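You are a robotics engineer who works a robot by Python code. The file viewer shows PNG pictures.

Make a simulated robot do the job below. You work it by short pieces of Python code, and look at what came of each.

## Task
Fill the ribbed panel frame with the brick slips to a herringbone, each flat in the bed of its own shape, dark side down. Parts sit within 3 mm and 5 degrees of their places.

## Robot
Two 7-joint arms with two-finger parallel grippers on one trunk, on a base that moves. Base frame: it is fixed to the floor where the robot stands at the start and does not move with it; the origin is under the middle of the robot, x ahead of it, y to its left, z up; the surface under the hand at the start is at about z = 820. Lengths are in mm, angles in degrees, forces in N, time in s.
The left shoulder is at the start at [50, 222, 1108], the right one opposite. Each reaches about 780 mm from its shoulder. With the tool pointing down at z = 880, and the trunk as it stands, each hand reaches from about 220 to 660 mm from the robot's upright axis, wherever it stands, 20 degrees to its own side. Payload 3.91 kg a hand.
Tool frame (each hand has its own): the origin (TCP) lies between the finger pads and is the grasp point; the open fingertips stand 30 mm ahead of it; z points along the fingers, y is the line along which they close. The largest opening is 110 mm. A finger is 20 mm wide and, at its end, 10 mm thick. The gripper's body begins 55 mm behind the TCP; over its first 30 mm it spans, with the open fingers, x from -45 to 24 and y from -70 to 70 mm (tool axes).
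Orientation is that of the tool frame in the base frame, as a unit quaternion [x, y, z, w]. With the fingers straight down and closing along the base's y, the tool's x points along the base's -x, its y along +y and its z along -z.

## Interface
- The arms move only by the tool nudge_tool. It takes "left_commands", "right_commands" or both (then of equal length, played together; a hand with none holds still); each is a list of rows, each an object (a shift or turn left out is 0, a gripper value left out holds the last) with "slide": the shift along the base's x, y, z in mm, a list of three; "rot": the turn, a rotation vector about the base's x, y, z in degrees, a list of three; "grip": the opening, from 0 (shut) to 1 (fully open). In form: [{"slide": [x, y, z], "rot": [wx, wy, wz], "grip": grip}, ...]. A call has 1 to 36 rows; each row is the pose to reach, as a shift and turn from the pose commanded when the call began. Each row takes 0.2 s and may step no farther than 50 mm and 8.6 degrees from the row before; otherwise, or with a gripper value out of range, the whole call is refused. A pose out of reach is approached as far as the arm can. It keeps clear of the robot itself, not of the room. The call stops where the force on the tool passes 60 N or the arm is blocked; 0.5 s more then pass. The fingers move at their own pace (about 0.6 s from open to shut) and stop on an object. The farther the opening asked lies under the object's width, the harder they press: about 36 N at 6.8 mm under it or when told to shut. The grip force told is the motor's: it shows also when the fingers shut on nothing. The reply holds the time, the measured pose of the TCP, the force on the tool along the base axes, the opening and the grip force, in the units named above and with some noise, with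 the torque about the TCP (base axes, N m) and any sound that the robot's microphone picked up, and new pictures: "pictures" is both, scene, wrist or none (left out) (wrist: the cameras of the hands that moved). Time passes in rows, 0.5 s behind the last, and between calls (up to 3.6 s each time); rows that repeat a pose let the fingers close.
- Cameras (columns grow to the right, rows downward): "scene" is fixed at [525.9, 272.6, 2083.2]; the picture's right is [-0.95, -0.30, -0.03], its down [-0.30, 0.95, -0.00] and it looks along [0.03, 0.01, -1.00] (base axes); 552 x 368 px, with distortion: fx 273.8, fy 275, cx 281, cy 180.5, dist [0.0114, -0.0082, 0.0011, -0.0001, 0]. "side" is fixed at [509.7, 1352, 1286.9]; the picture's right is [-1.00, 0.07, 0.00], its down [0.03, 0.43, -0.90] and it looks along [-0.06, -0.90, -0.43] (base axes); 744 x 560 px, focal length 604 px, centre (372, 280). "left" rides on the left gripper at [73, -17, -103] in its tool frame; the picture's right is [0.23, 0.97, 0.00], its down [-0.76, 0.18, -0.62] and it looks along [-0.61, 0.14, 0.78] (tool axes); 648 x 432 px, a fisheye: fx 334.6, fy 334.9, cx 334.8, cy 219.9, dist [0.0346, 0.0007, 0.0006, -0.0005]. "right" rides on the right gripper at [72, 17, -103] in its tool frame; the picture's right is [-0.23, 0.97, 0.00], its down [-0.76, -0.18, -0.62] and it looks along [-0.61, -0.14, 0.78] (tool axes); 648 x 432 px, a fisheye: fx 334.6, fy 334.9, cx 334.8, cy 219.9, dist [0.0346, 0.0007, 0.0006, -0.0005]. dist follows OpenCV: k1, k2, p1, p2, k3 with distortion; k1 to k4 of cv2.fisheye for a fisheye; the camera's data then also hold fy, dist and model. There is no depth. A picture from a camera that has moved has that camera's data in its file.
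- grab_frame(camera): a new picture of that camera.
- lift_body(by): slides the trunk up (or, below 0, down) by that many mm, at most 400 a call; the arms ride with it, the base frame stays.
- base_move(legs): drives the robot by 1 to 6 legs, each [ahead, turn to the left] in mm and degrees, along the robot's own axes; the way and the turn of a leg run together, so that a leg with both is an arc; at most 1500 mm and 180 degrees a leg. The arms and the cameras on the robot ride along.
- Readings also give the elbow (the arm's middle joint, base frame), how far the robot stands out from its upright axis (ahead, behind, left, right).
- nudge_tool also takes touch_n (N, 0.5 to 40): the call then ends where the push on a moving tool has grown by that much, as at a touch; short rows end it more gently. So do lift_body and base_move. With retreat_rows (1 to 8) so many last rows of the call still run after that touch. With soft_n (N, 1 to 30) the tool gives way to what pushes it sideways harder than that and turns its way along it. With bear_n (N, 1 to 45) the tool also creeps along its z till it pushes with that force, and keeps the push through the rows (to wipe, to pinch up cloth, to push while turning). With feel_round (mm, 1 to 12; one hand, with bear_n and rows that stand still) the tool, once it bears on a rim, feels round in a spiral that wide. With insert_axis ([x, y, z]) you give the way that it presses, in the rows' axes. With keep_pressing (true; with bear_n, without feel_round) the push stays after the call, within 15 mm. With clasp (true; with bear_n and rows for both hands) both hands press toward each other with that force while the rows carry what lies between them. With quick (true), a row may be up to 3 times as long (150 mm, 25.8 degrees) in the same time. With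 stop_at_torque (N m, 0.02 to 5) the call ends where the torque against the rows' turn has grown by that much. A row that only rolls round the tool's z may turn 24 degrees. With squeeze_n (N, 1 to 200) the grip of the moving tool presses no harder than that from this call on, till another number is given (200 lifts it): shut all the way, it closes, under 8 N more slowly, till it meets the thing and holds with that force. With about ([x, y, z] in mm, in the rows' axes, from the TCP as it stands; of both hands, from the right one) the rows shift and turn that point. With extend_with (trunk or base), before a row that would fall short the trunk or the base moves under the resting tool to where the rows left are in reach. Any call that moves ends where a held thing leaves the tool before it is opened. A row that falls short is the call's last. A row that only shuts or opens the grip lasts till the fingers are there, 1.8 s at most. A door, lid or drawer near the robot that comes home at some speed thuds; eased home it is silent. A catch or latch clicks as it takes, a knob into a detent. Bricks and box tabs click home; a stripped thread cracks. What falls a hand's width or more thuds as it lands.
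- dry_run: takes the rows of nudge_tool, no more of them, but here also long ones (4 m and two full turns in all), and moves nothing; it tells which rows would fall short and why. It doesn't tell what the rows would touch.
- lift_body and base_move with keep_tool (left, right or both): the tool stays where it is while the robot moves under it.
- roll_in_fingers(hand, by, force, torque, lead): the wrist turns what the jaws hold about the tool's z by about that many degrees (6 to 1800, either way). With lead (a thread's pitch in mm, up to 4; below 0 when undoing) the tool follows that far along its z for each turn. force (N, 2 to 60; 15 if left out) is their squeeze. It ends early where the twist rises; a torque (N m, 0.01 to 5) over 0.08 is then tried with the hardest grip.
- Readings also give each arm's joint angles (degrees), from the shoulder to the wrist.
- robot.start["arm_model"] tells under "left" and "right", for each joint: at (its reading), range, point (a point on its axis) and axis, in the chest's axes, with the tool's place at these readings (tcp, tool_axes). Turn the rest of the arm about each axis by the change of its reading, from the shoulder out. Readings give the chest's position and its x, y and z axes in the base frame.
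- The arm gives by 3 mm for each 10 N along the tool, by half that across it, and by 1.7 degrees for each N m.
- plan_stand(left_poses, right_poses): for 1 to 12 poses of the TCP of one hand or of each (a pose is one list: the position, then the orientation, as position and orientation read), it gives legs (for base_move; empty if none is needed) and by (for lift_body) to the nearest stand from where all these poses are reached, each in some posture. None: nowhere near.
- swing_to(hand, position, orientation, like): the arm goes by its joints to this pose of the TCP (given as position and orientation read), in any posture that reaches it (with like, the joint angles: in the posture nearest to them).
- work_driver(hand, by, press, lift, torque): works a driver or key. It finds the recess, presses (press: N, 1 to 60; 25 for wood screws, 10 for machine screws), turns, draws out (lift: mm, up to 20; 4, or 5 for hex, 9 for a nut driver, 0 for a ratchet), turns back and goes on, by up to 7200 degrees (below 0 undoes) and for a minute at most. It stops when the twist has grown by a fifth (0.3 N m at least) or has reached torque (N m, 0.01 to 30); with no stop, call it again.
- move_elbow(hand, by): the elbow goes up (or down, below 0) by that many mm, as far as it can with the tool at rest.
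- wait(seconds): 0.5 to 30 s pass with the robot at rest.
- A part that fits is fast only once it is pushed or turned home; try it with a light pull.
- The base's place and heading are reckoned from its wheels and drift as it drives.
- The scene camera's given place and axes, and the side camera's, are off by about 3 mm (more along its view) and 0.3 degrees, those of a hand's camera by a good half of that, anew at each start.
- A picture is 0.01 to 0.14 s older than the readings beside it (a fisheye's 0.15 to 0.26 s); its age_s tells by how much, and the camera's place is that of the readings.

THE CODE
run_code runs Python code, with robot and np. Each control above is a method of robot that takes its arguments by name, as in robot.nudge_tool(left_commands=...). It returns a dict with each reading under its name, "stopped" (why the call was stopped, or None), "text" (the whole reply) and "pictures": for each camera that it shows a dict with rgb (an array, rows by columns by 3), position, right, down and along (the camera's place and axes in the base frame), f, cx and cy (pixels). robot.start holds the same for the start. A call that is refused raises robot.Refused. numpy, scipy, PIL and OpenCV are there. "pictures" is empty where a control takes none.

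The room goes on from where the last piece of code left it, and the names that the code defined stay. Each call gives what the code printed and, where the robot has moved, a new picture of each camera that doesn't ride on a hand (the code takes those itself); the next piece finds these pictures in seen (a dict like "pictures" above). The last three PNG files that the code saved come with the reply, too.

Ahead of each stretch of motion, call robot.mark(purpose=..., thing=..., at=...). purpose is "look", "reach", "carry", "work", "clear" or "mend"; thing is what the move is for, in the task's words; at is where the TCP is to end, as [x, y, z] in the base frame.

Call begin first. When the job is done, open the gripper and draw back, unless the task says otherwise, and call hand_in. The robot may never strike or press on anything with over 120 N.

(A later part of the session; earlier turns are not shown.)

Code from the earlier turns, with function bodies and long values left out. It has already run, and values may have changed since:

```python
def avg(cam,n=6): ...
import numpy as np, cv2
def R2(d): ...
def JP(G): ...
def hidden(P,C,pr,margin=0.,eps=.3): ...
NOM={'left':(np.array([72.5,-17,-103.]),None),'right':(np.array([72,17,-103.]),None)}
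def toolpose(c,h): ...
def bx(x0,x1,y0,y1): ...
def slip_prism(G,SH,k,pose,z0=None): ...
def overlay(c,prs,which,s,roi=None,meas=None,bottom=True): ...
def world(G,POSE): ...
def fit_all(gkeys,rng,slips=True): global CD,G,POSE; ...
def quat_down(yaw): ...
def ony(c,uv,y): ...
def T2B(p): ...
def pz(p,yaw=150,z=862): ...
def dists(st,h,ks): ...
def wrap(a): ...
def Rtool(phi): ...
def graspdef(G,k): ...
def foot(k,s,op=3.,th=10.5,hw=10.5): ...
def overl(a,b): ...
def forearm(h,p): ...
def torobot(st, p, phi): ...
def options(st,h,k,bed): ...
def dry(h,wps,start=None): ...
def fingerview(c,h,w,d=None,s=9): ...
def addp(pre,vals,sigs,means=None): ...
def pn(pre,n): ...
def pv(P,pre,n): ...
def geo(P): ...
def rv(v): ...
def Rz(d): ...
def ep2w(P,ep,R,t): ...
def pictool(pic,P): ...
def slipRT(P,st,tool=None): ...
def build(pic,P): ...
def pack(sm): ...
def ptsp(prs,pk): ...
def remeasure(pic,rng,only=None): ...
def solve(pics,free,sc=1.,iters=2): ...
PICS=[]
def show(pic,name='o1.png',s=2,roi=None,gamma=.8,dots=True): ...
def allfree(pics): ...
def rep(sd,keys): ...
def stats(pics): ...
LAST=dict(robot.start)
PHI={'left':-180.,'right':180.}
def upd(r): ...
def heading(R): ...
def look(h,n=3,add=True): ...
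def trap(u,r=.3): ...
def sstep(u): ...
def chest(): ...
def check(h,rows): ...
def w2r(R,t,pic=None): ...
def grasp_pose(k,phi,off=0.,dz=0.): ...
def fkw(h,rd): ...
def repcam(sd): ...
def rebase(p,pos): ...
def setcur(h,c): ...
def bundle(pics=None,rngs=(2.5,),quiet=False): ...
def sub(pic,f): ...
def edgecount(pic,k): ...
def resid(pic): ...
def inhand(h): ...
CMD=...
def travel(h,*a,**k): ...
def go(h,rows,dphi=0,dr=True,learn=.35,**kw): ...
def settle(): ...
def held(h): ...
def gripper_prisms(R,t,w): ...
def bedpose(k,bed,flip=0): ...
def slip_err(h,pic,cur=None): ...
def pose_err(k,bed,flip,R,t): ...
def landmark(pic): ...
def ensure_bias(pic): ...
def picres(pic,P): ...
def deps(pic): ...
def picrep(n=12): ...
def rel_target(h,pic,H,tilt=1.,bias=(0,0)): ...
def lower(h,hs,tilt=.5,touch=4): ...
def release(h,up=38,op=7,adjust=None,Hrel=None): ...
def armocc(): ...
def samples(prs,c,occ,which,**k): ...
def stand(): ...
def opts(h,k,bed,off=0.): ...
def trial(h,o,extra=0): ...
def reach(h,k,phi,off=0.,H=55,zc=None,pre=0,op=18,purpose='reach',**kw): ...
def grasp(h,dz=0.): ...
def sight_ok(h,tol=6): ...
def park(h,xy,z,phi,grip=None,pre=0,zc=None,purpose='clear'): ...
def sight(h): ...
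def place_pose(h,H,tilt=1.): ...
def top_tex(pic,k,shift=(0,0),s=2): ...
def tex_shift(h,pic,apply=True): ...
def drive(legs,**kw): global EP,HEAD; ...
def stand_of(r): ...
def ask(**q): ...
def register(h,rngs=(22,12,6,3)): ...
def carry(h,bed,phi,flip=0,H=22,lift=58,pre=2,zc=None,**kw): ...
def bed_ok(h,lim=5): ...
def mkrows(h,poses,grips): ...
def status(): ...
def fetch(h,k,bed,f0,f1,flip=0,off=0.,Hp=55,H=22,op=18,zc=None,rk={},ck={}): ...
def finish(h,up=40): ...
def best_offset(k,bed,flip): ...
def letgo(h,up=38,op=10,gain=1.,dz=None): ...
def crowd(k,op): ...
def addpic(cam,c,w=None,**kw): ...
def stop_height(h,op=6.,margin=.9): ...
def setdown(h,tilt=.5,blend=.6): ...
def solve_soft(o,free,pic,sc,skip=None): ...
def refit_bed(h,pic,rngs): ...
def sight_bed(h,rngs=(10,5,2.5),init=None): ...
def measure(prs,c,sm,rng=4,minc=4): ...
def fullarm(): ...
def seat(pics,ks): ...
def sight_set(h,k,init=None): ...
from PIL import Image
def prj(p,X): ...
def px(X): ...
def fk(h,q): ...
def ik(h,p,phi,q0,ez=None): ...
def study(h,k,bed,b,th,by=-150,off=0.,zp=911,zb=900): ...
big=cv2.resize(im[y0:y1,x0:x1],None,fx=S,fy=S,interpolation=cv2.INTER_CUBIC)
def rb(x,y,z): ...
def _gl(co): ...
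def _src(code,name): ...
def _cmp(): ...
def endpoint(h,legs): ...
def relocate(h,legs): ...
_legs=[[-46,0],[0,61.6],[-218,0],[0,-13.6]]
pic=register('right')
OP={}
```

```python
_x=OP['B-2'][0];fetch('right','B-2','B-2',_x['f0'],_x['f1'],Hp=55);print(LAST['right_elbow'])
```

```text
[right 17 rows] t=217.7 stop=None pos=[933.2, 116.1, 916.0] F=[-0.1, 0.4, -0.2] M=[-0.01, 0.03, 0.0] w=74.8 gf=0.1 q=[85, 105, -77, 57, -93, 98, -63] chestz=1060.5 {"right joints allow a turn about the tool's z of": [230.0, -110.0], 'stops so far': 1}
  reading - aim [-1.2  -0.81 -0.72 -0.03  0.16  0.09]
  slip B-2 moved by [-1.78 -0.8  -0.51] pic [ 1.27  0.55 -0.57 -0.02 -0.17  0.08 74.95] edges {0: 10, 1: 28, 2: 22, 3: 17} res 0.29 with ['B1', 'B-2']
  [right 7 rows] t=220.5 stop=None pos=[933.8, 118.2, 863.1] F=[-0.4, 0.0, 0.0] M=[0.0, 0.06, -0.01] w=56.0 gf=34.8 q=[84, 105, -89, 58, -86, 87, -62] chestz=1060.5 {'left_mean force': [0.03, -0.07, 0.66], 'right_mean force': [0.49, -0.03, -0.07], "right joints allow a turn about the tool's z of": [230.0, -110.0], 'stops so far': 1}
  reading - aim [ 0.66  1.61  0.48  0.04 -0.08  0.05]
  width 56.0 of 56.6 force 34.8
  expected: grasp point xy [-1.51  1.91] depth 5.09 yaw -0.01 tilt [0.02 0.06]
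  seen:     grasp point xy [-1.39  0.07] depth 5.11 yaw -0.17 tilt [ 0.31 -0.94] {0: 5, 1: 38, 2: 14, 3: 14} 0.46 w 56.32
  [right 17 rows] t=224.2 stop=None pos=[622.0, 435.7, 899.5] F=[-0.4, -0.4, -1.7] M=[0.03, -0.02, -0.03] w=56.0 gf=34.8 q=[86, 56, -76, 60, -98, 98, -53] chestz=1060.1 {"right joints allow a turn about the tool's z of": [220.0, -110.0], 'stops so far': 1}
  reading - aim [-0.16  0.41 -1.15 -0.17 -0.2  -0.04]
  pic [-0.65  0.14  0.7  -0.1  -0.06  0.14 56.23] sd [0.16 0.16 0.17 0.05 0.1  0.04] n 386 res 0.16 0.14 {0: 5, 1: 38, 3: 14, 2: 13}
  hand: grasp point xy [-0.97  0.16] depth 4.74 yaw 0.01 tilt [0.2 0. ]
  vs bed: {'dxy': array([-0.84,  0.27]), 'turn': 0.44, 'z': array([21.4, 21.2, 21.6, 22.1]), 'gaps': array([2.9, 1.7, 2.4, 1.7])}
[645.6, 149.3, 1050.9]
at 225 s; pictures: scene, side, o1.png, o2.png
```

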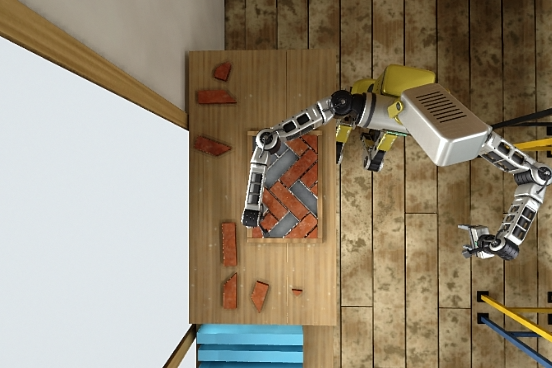

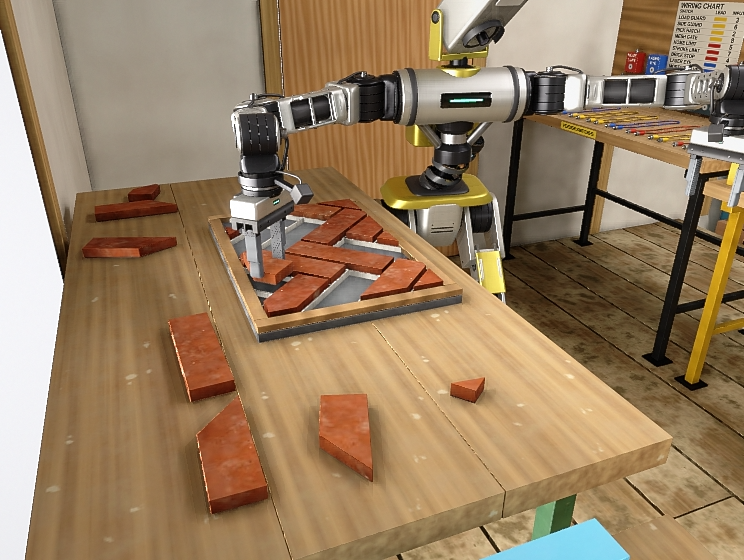

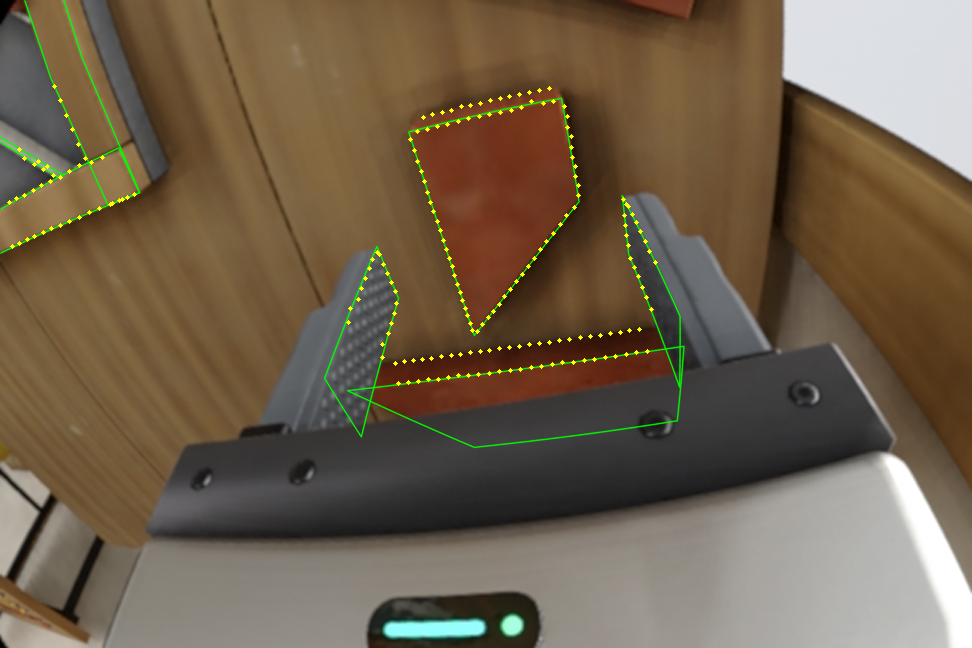

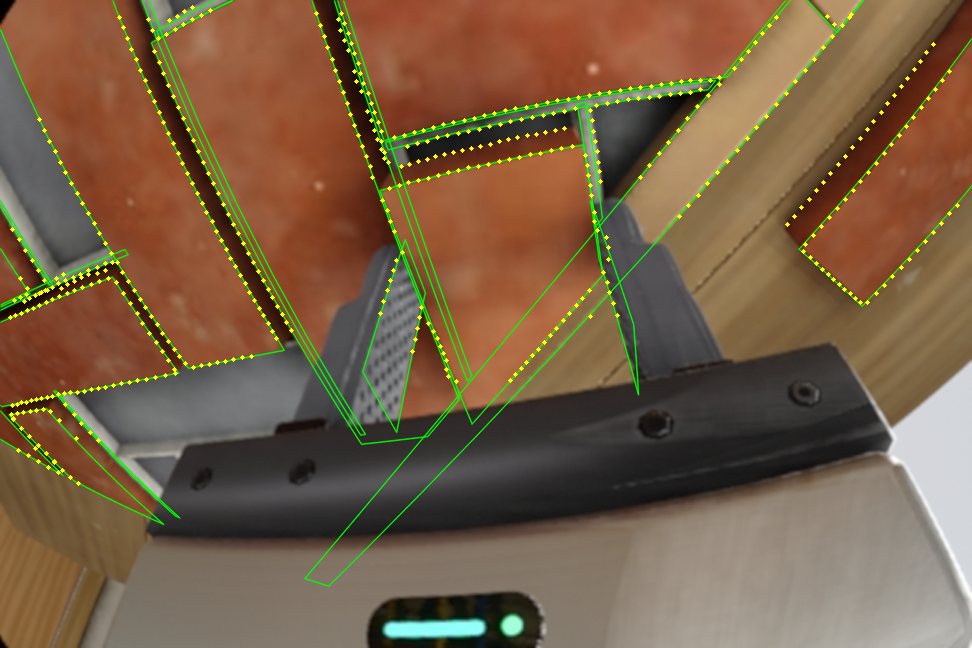

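```python
finish('right',up=40)
```

```text
finger limit 7.6 B-1 from 21.6
  [right 5 rows] t=226.0 stop=None pos=[623.0, 433.8, 886.8] F=[-0.5, 0.1, -1.3] M=[0.0, 0.04, 0.03] w=56.0 gf=34.2 q=[84, 57, -76, 61, -97, 96, -52] chestz=1060.1 {"right joints allow a turn about the tool's z of": [220.0, -120.0], 'stops so far': 1}
  reading - aim [ 0.01 -1.19 -0.24  0.03  0.03  0.05]
  mean force [-0.17, -0.24, -1.64] [-0.04, 0.04, -0.02]
  pic [-0.77  0.5   1.43 -0.1  -0.05  0.24 56.27] sd [0.14 0.14 0.16 0.04 0.1  0.04] n 397 res 0.19 0.14 {0: 5, 1: 38, 3: 14, 2: 14}
  hand: grasp point xy [-0.94  0.11] depth 4.75 yaw -0.01 tilt [0.25 0.02]
  vs bed: {'dxy': array([-0.11, -0.68]), 'turn': -0.15, 'z': array([9.1, 9.2, 9.3, 9.1]), 'gaps': array([3.3, 2.9, 2. , 1.7])}
  last shift [ 0.11  0.68 -1.31] 0
  [right 8 rows] t=228.5 stop=None pos=[624.6, 437.0, 926.2] F=[-0.5, 1.3, 0.5] M=[-0.03, 0.01, 0.0] w=66.1 gf=0.1 q=[89, 55, -75, 59, -98, 101, -54] chestz=1060.1 {"right joints allow a turn about the tool's z of": [220.0, -110.0], 'stops so far': 1}
  reading - aim [ 1.5   1.33  0.47 -0.08  0.05  0.05]
  pic [-1.13  0.15  1.11 -0.17  0.01  0.17 66.42] res 0.21 0.23 {0: 10, 1: 24, 2: 22, 3: 18}
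  lies flat-fit: {'dxy': array([ 0.4 , -0.82]), 'turn': -0.55, 'z': array([0., 0., 0., 0.]), 'gaps': array([3. , 3.3, 1.6, 1.1])}
B-2 dz,tilt [ 1.1  -0.61  1.52] sd [0.29 0.32 0.17 0.52 0.89 0.73] off [-0.32 -0.61] corners z [0.3 1.1 2.3 0.5]
at 229 s; pictures: scene, side, o2.png, o3.png
```

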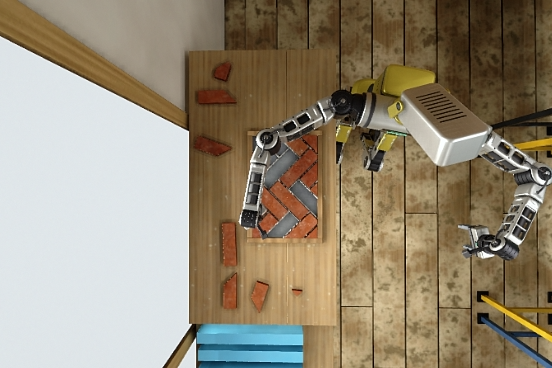

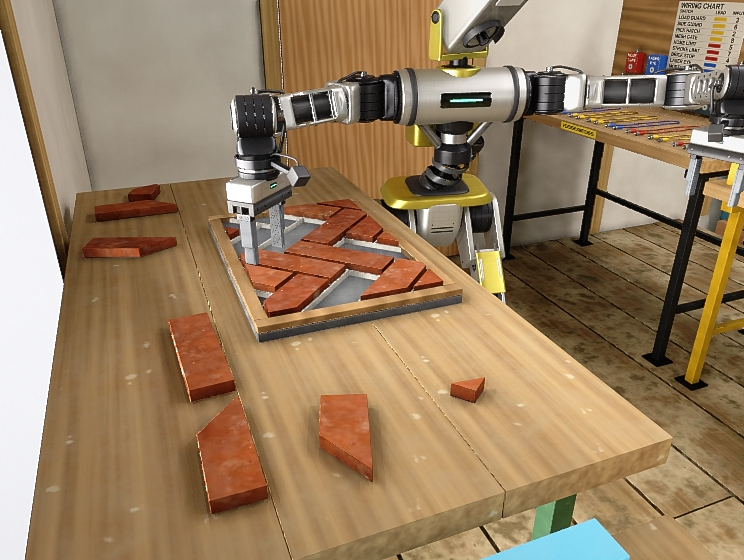

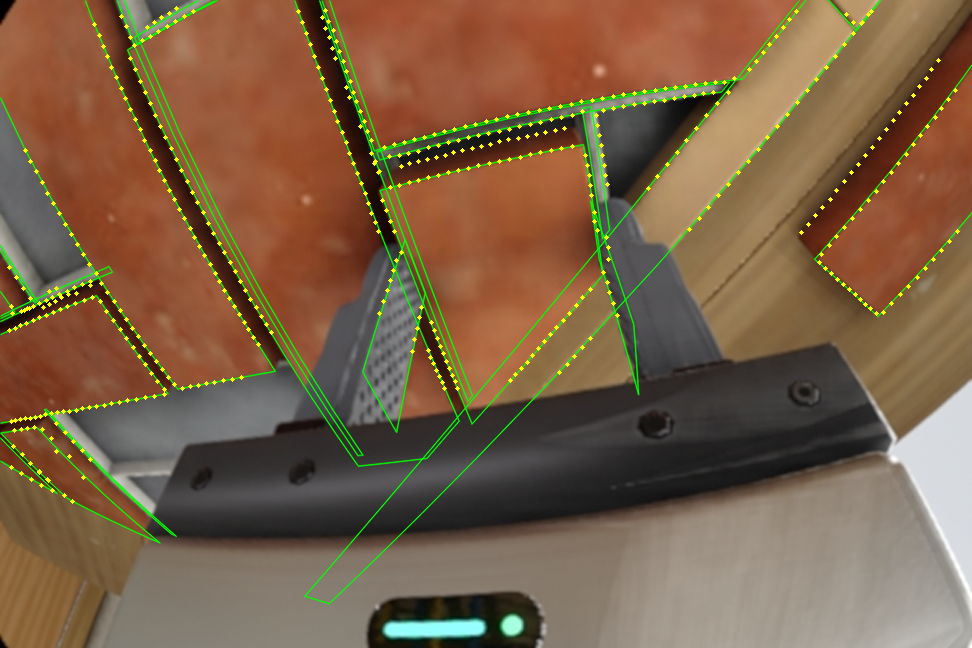

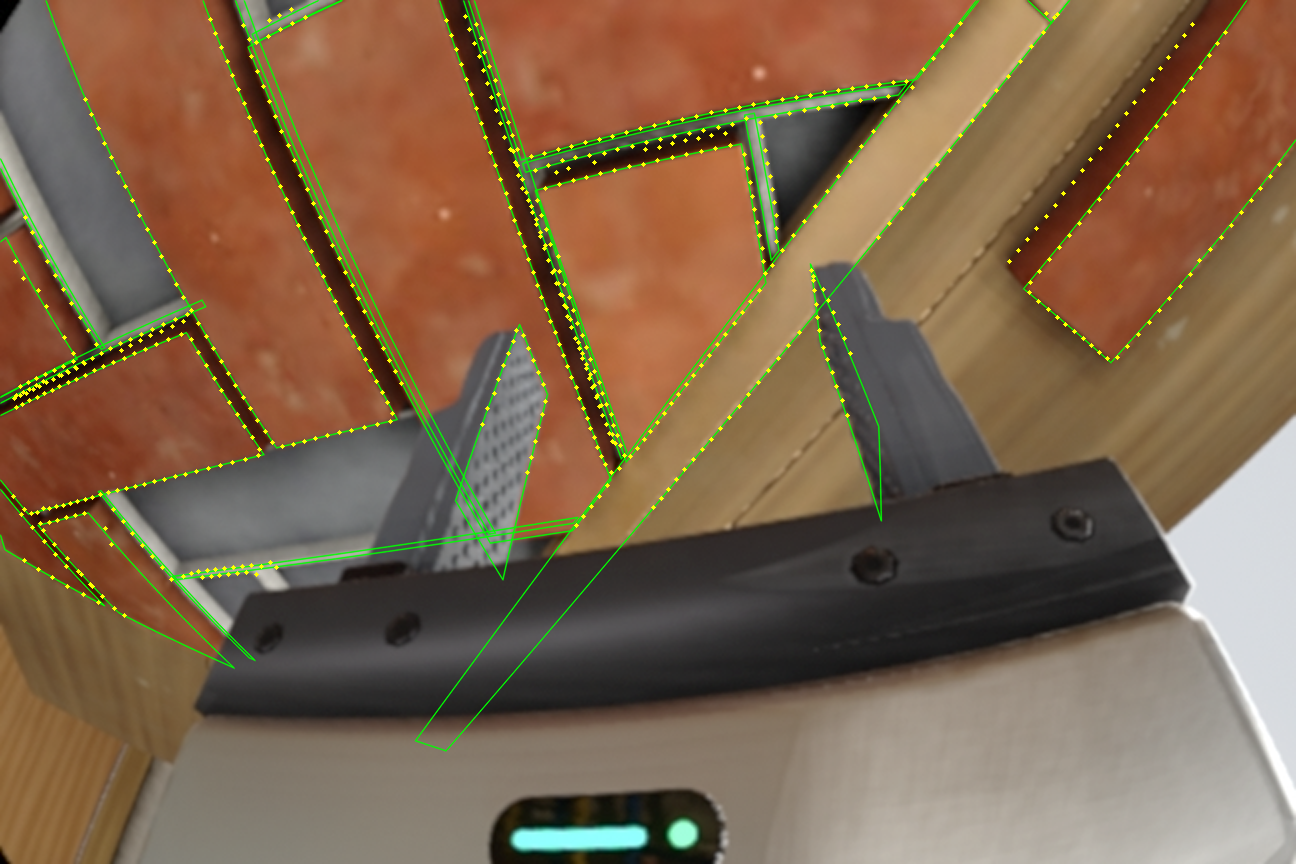

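```python
_x=OP['B1'][0];print(trial('right',_x))
pic=reach('right','B1',_x['f0'],H=68,op=18);show(pic,'o1.png',1.5);sight_ok('right')
ps=addpic('side',avg('side',3),s=1.,occ=fullarm()); bundle(); seat([p for p in PICS if not p.get('skip')],['B-2','A-2']); show(ps,'o2.png',5.5,(195,190,475,350),dots=False)
```

```text
(19, 'every row is in reach')
  [right 19 rows] t=233.1 stop=None pos=[972.3, 0.6, 930.7] F=[-0.5, -1.0, 0.6] M=[0.02, 0.0, 0.01] w=74.7 gf=0.0 q=[85, 114, -75, 50, -95, 100, -166] chestz=1060.1 {"right joints allow a turn about the tool's z of": [340.0, 0.0], 'stops so far': 1}
  reading - aim [ 0.67  0.86  0.99 -0.34 -0.05 -0.05]
  slip B1 moved by [-0.73 -0.06 -0.16] pic [ 0.22 -0.34 -1.36 -0.03  0.04  0.   74.95] edges {0: 31, 1: 8, 2: 25, 3: 11} res 0.2 with ['B1', 'A-1', 'D-2']
{'fx': (538.47, 0.32), 'fy': (303.28, 0.33), 'fyaw': (17.72, 0.04), 'h1': (147.18, 0.09), 'h2': (229.65, 0.14), 'rw': (21.63, 0.03), 'zt': (819.74, 0.2), 'zb': (835.73, 0.19), 'zr': (842.56, 0.19), 'zm': (845.07, 0.2), 'W': (64.96, 0.04), 'L': (201.73, 0.12), 'tr': (2.8, 0.04), 'g': (4.14, 0.02), 'g2': (1.46, 0.04), 'T': (17.81, 0.07), 'o1': (75.17, 0.05), 'o2': (12.02, 0.04)}
scene [ 0.65  0.94  3.83 -0.07  0.21  0.06] [2.54, 2.27, 1.25, 0.1, 0.12, 0.06]
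side [ 2.08  2.26 -2.66 -0.13  0.08  0.05] [0.84, 0.35, 0.79, 0.01, 0.04, 0.02]
left [ 0.87  0.7  -3.09 -0.26  0.16 -0.  ] [0.11, 0.17, 0.18, 0.05, 0.04, 0.04]
right [-0.44 -0.27 -0.27 -0.07  0.08 -0.16] [0.09, 0.14, 0.16, 0.03, 0.03, 0.04]
B-2 dz,tilt [ 0.63 -0.37  0.92] sd [0.25 0.25 0.17 0.4  0.7  0.64] off [-0.01 -0.52] corners z [0.1 0.6 1.4 0.3]
A-2 dz,tilt [ 0.22 -0.17  0.13] sd [0.69 0.75 1.1  1.1  1.79 1.86] off [0.65 0.32] corners z [0.1 0.3 0.2]
at 234 s; pictures: scene, side, o1.png, o2.png
```

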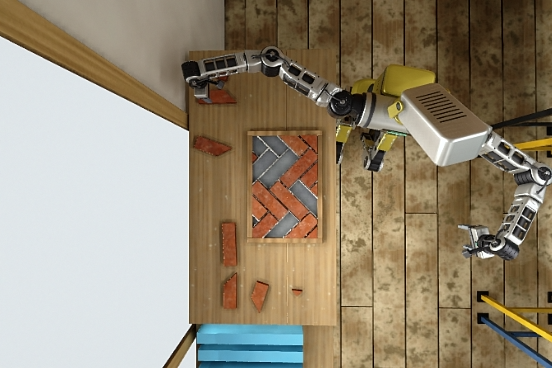

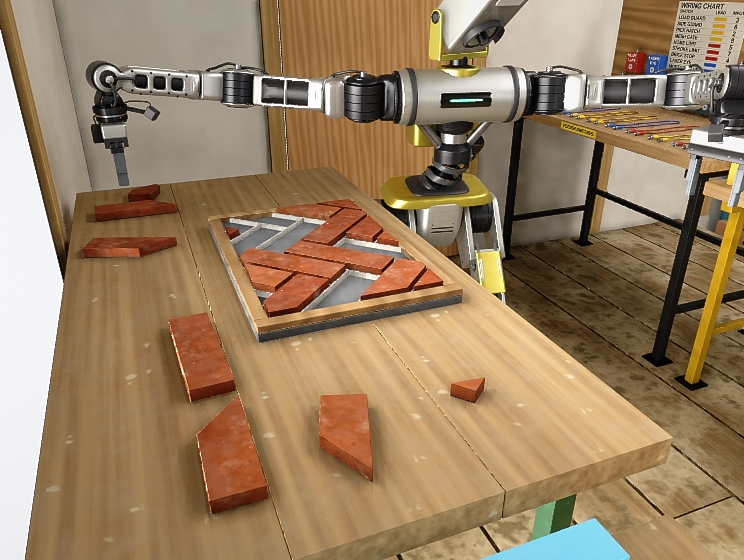

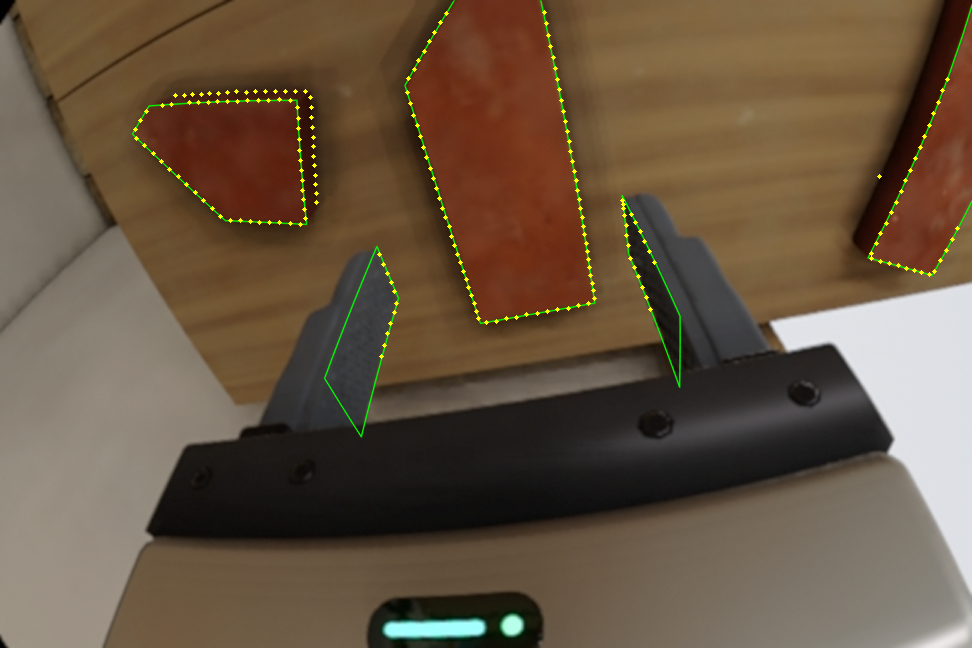

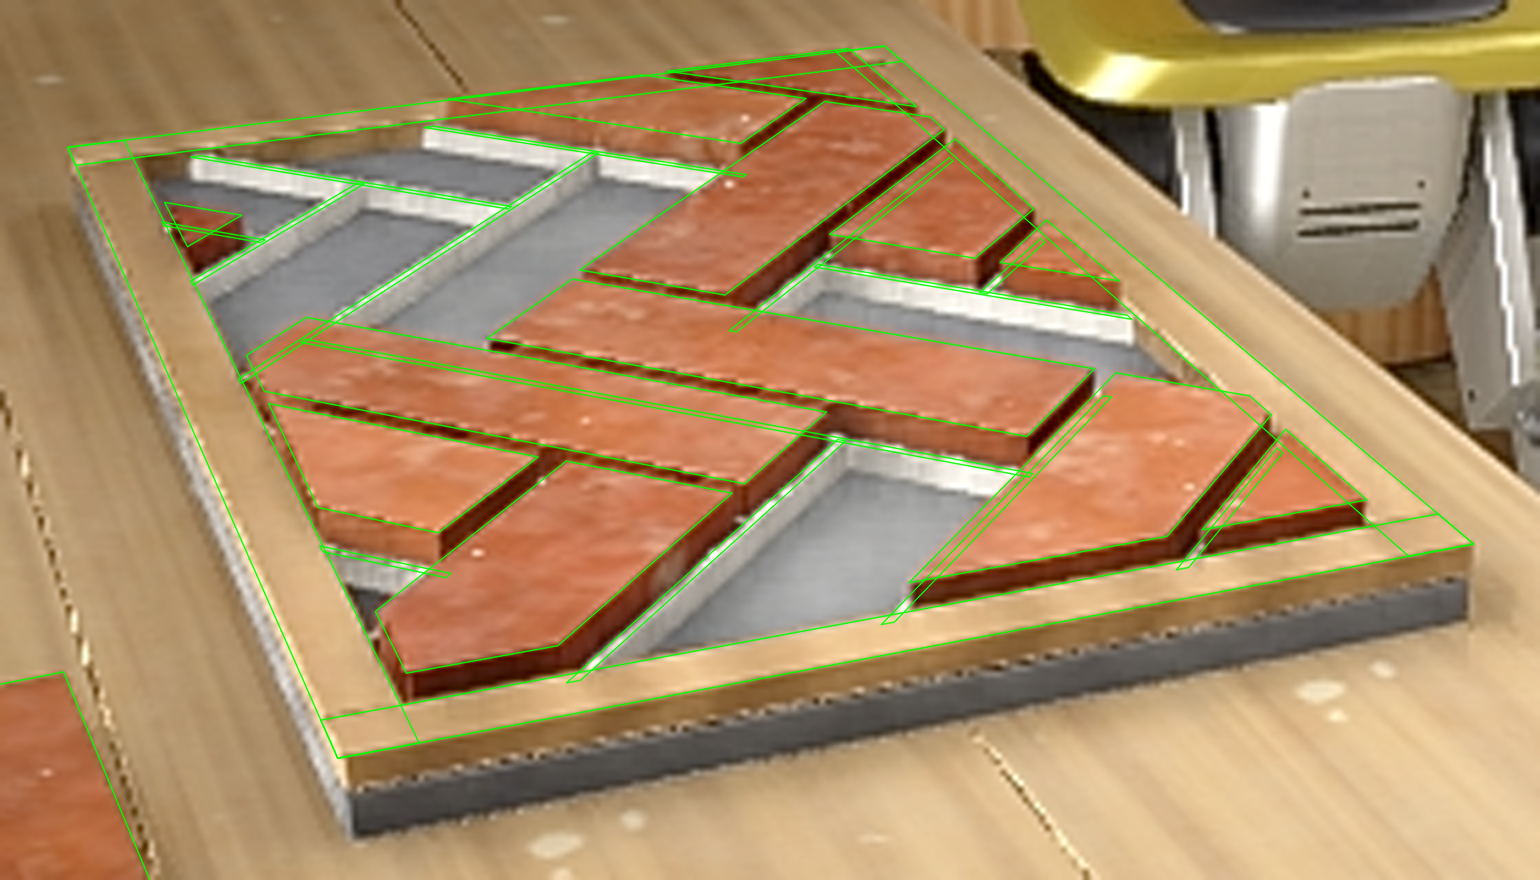

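```python
grasp('right')
pic=carry('right','B1',_x['f1'],H=22);show(pic,'o2.png',2);bed_ok('right');print(LAST['right_elbow'])
```

```text
[right 7 rows] t=235.9 stop=None pos=[970.2, -0.4, 860.6] F=[0.0, -0.2, -0.2] M=[-0.03, 0.04, 0.02] w=56.5 gf=35.4 q=[92, 116, -92, 53, -91, 90, -165] chestz=1059.7 {'left_mean force': [-0.15, 0.31, 0.01], 'right_mean force': [-0.22, 0.05, 0.17], "right joints allow a turn about the tool's z of": [330.0, 0.0], 'stops so far': 1}
  reading - aim [-0.09  0.12 -1.59 -0.34  0.1   0.05]
  width 56.5 of 56.7 force 35.4
  expected: grasp point xy [-0.49 -0.38] depth 8.01 yaw -0.10 tilt [-0.25  0.15]
  seen:     grasp point xy [-0.55  0.16] depth 7.11 yaw -0.02 tilt [-0.49  0.1 ] {0: 23, 1: 15, 2: 19} 0.15 w 56.76
  [right 23 rows] t=240.8 stop=None pos=[438.4, 311.9, 898.3] F=[0.3, -0.1, -2.5] M=[0.0, 0.01, -0.01] w=56.5 gf=35.6 q=[88, 60, -82, 110, -89, 96, -7] chestz=1059.8 {"right joints allow a turn about the tool's z of": [170.0, -160.0], 'stops so far': 1}
  reading - aim [-0.35  0.36 -0.11 -0.14 -0.08  0.14]
  pic [-0.24  0.03  0.43 -0.06  0.08 -0.01 56.7 ] sd [0.16 0.2  0.24 0.11 0.12 0.05] n 249 res 0.19 0.13 {0: 19, 1: 15, 2: 18}
  hand: grasp point xy [-0.2  -0.36] depth 7.53 yaw 0.35 tilt [-0.36  0.26]
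  vs bed: {'dxy': array([-0.61,  0.77]), 'turn': 0.43, 'z': array([23.6, 22.2, 22.5, 23.4]), 'gaps': array([1.8, 0.4, 2.8, 3.4])}
[661.0, 132.8, 1052.0]
at 241 s; pictures: scene, side, o2.png
```

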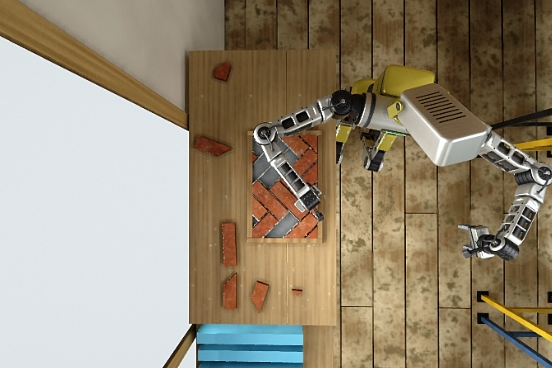

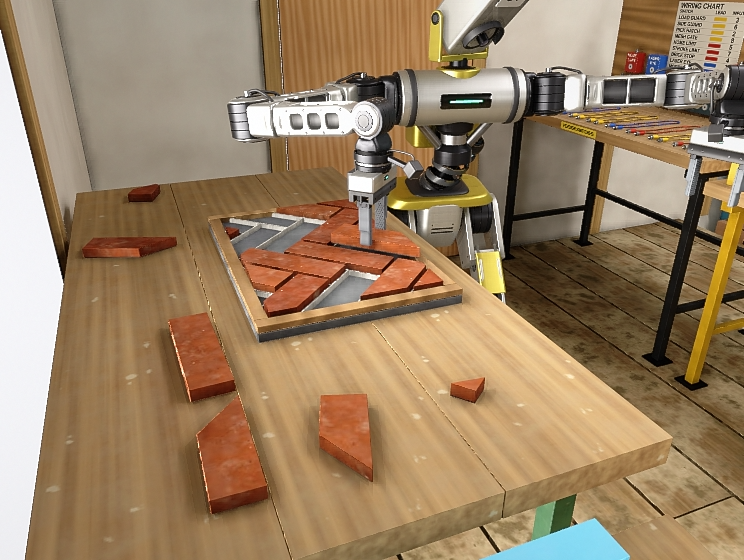

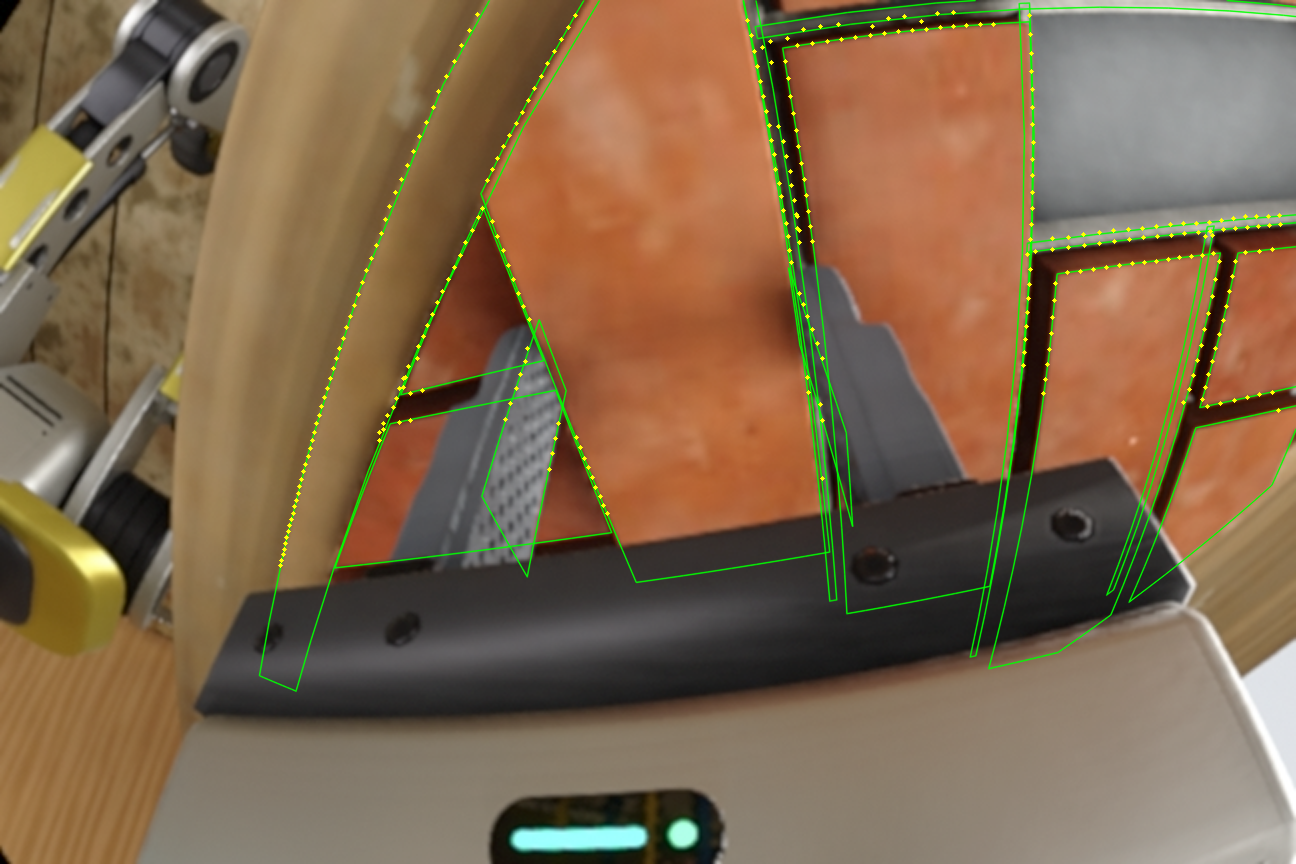

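```python
Image.fromarray(big(pic['c'],7,(200,0,420,170))).save('o1.png');show(pic,'o2.png',7,(200,0,420,170))
```

```text
at 241 s; pictures: o1.png, o2.png
```

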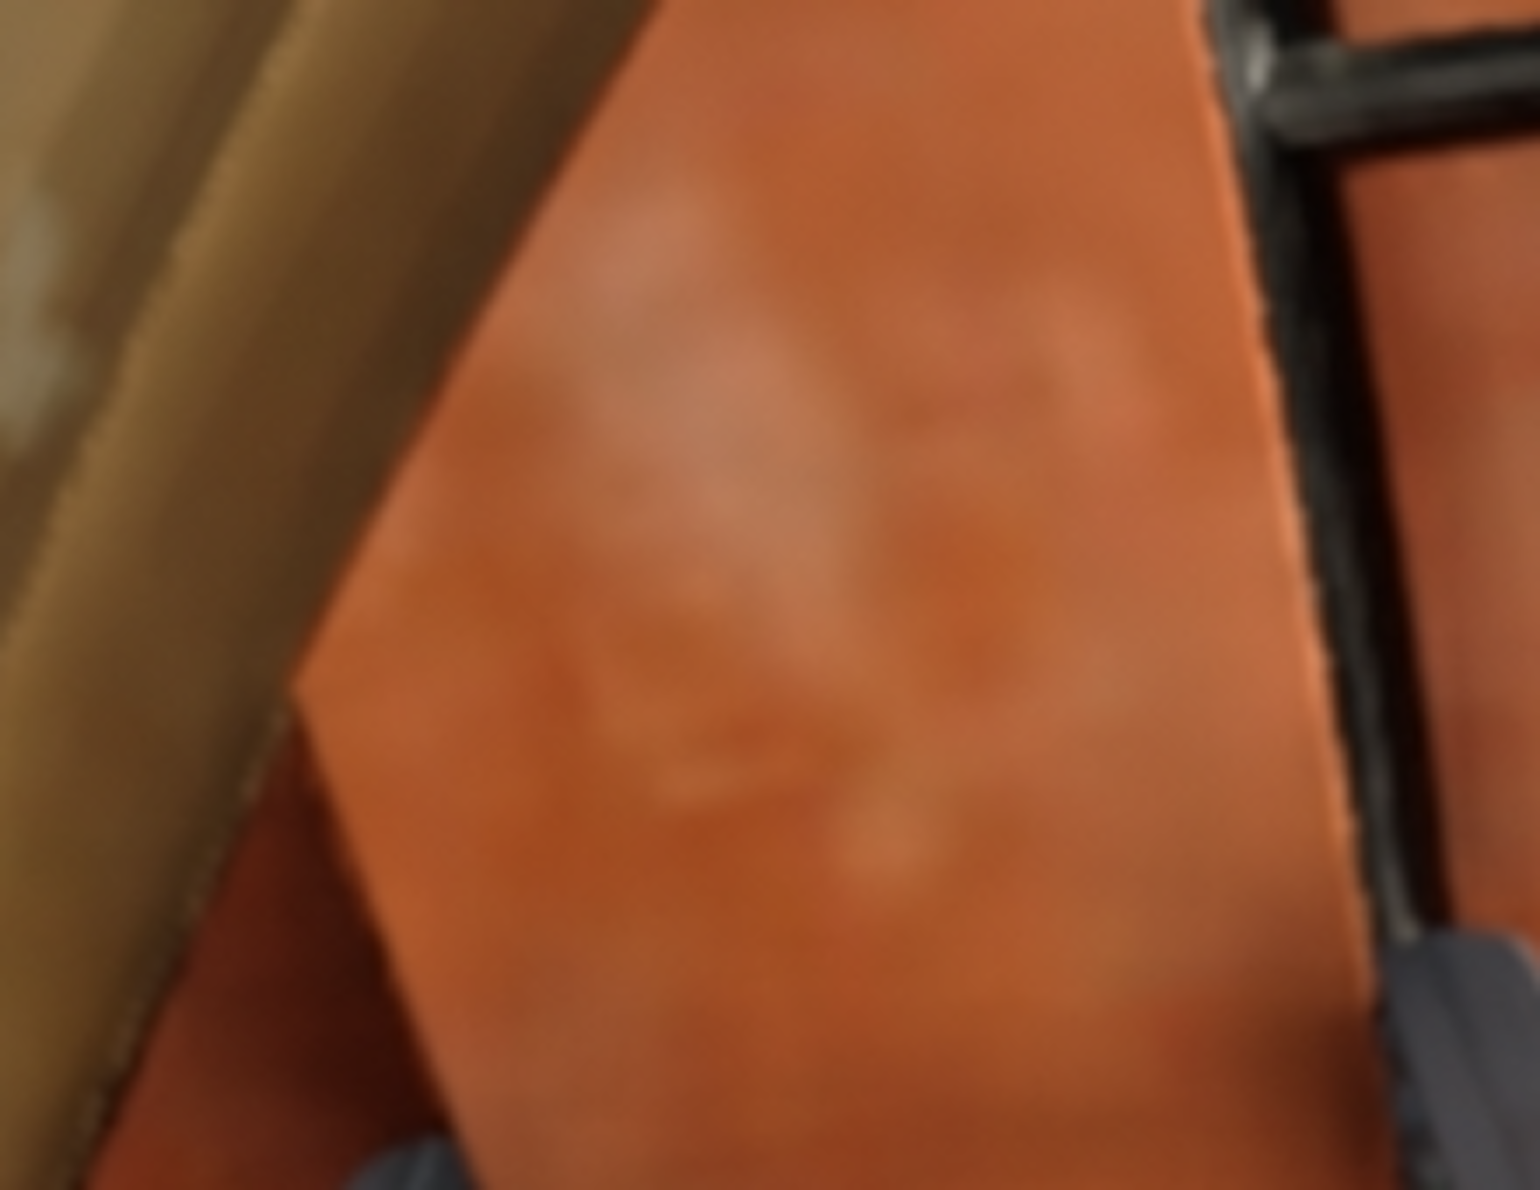

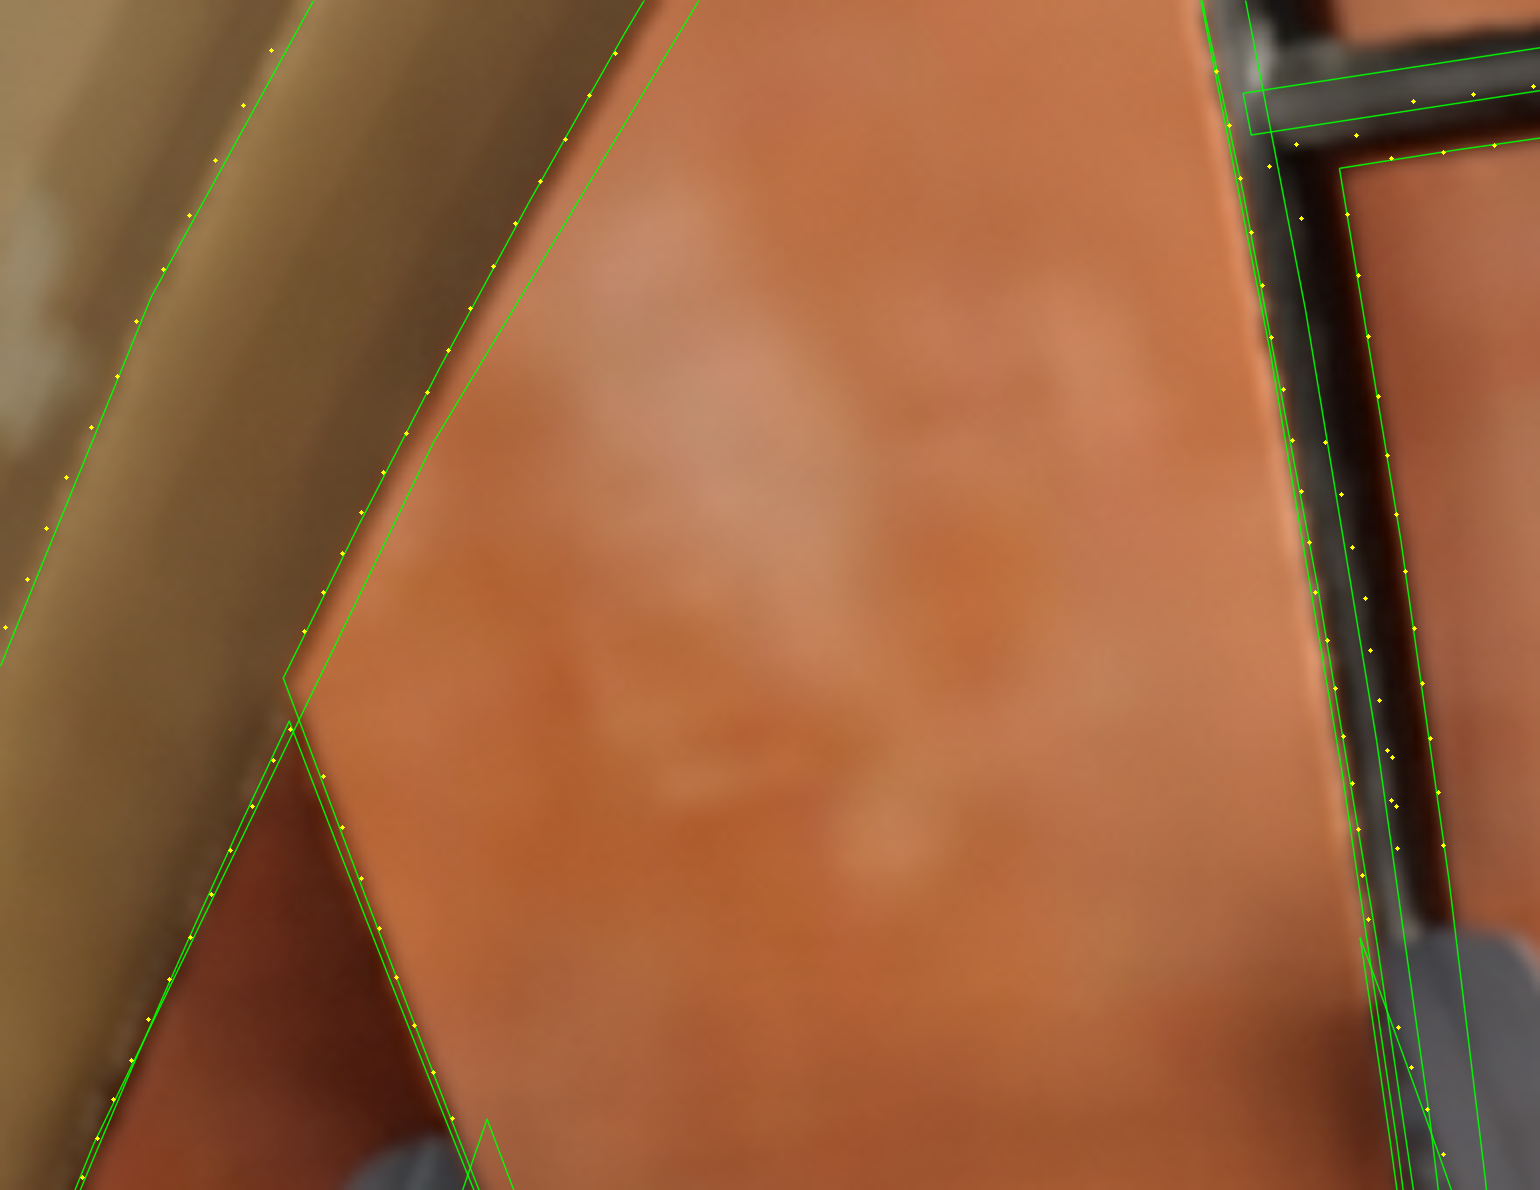

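```python
finish('right',up=52)
```

```text
finger limit 10.3 B2 from 22.9
  [right 5 rows] t=242.8 stop=None pos=[439.5, 309.9, 885.9] F=[-0.7, 0.3, -2.6] M=[-0.01, -0.01, 0.02] w=56.5 gf=35.7 q=[87, 61, -82, 111, -90, 95, -6] chestz=1059.8 {"right joints allow a turn about the tool's z of": [170.0, -160.0], 'stops so far': 1}
  reading - aim [ 0.23 -1.03 -0.7   0.09 -0.2   0.07]
  mean force [-0.05, -0.14, -2.89] [-0.03, 0.0, -0.01]
  pic [-0.81 -0.3   0.4  -0.09  0.11 -0.14 56.65] sd [0.14 0.18 0.22 0.11 0.12 0.05] n 238 res 0.16 0.13 {0: 22, 1: 15, 2: 19}
  hand: grasp point xy [-0.48 -0.03] depth 7.32 yaw 0.10 tilt [-0.42  0.13]
  vs bed: {'dxy': array([-0.16, -1.69]), 'turn': -0.29, 'z': array([10.2, 10.4,  9.9,  9.7]), 'gaps': array([3.8, 0.9, 0.8, 2. ])}
  last shift [0.18 1.69 0.  ] 0.29
  [right 8 rows] t=245.3 stop=None pos=[438.8, 311.3, 937.6] F=[-0.1, 0.0, -0.2] M=[0.01, 0.01, -0.02] w=66.8 gf=0.0 q=[92, 60, -79, 109, -85, 102, -6] chestz=1059.8 {"right joints allow a turn about the tool's z of": [180.0, -160.0], 'stops so far': 1}
  reading - aim [-0.65 -1.32 -1.    0.12 -0.09 -0.22]
  pic [ 0.46 -0.85  0.52  0.09 -0.08 -0.03 66.76] res 0.18 0.28 {0: 33, 1: 9, 2: 26, 3: 11}
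  lies flat-fit: {'dxy': array([-1.14, -0.61]), 'turn': -0.26, 'z': array([0., 0., 0., 0.]), 'gaps': array([3.4, 0.2, 1.4, 3.4])}
B1 dz,tilt [1.34 0.12 0.75] sd [0.21 0.28 0.1  0.51 1.05 0.54] off [-1.38 -0.51] corners z [0.3 2.5 2.  0.6]
at 246 s; pictures: scene, side, o2.png, o3.png
```

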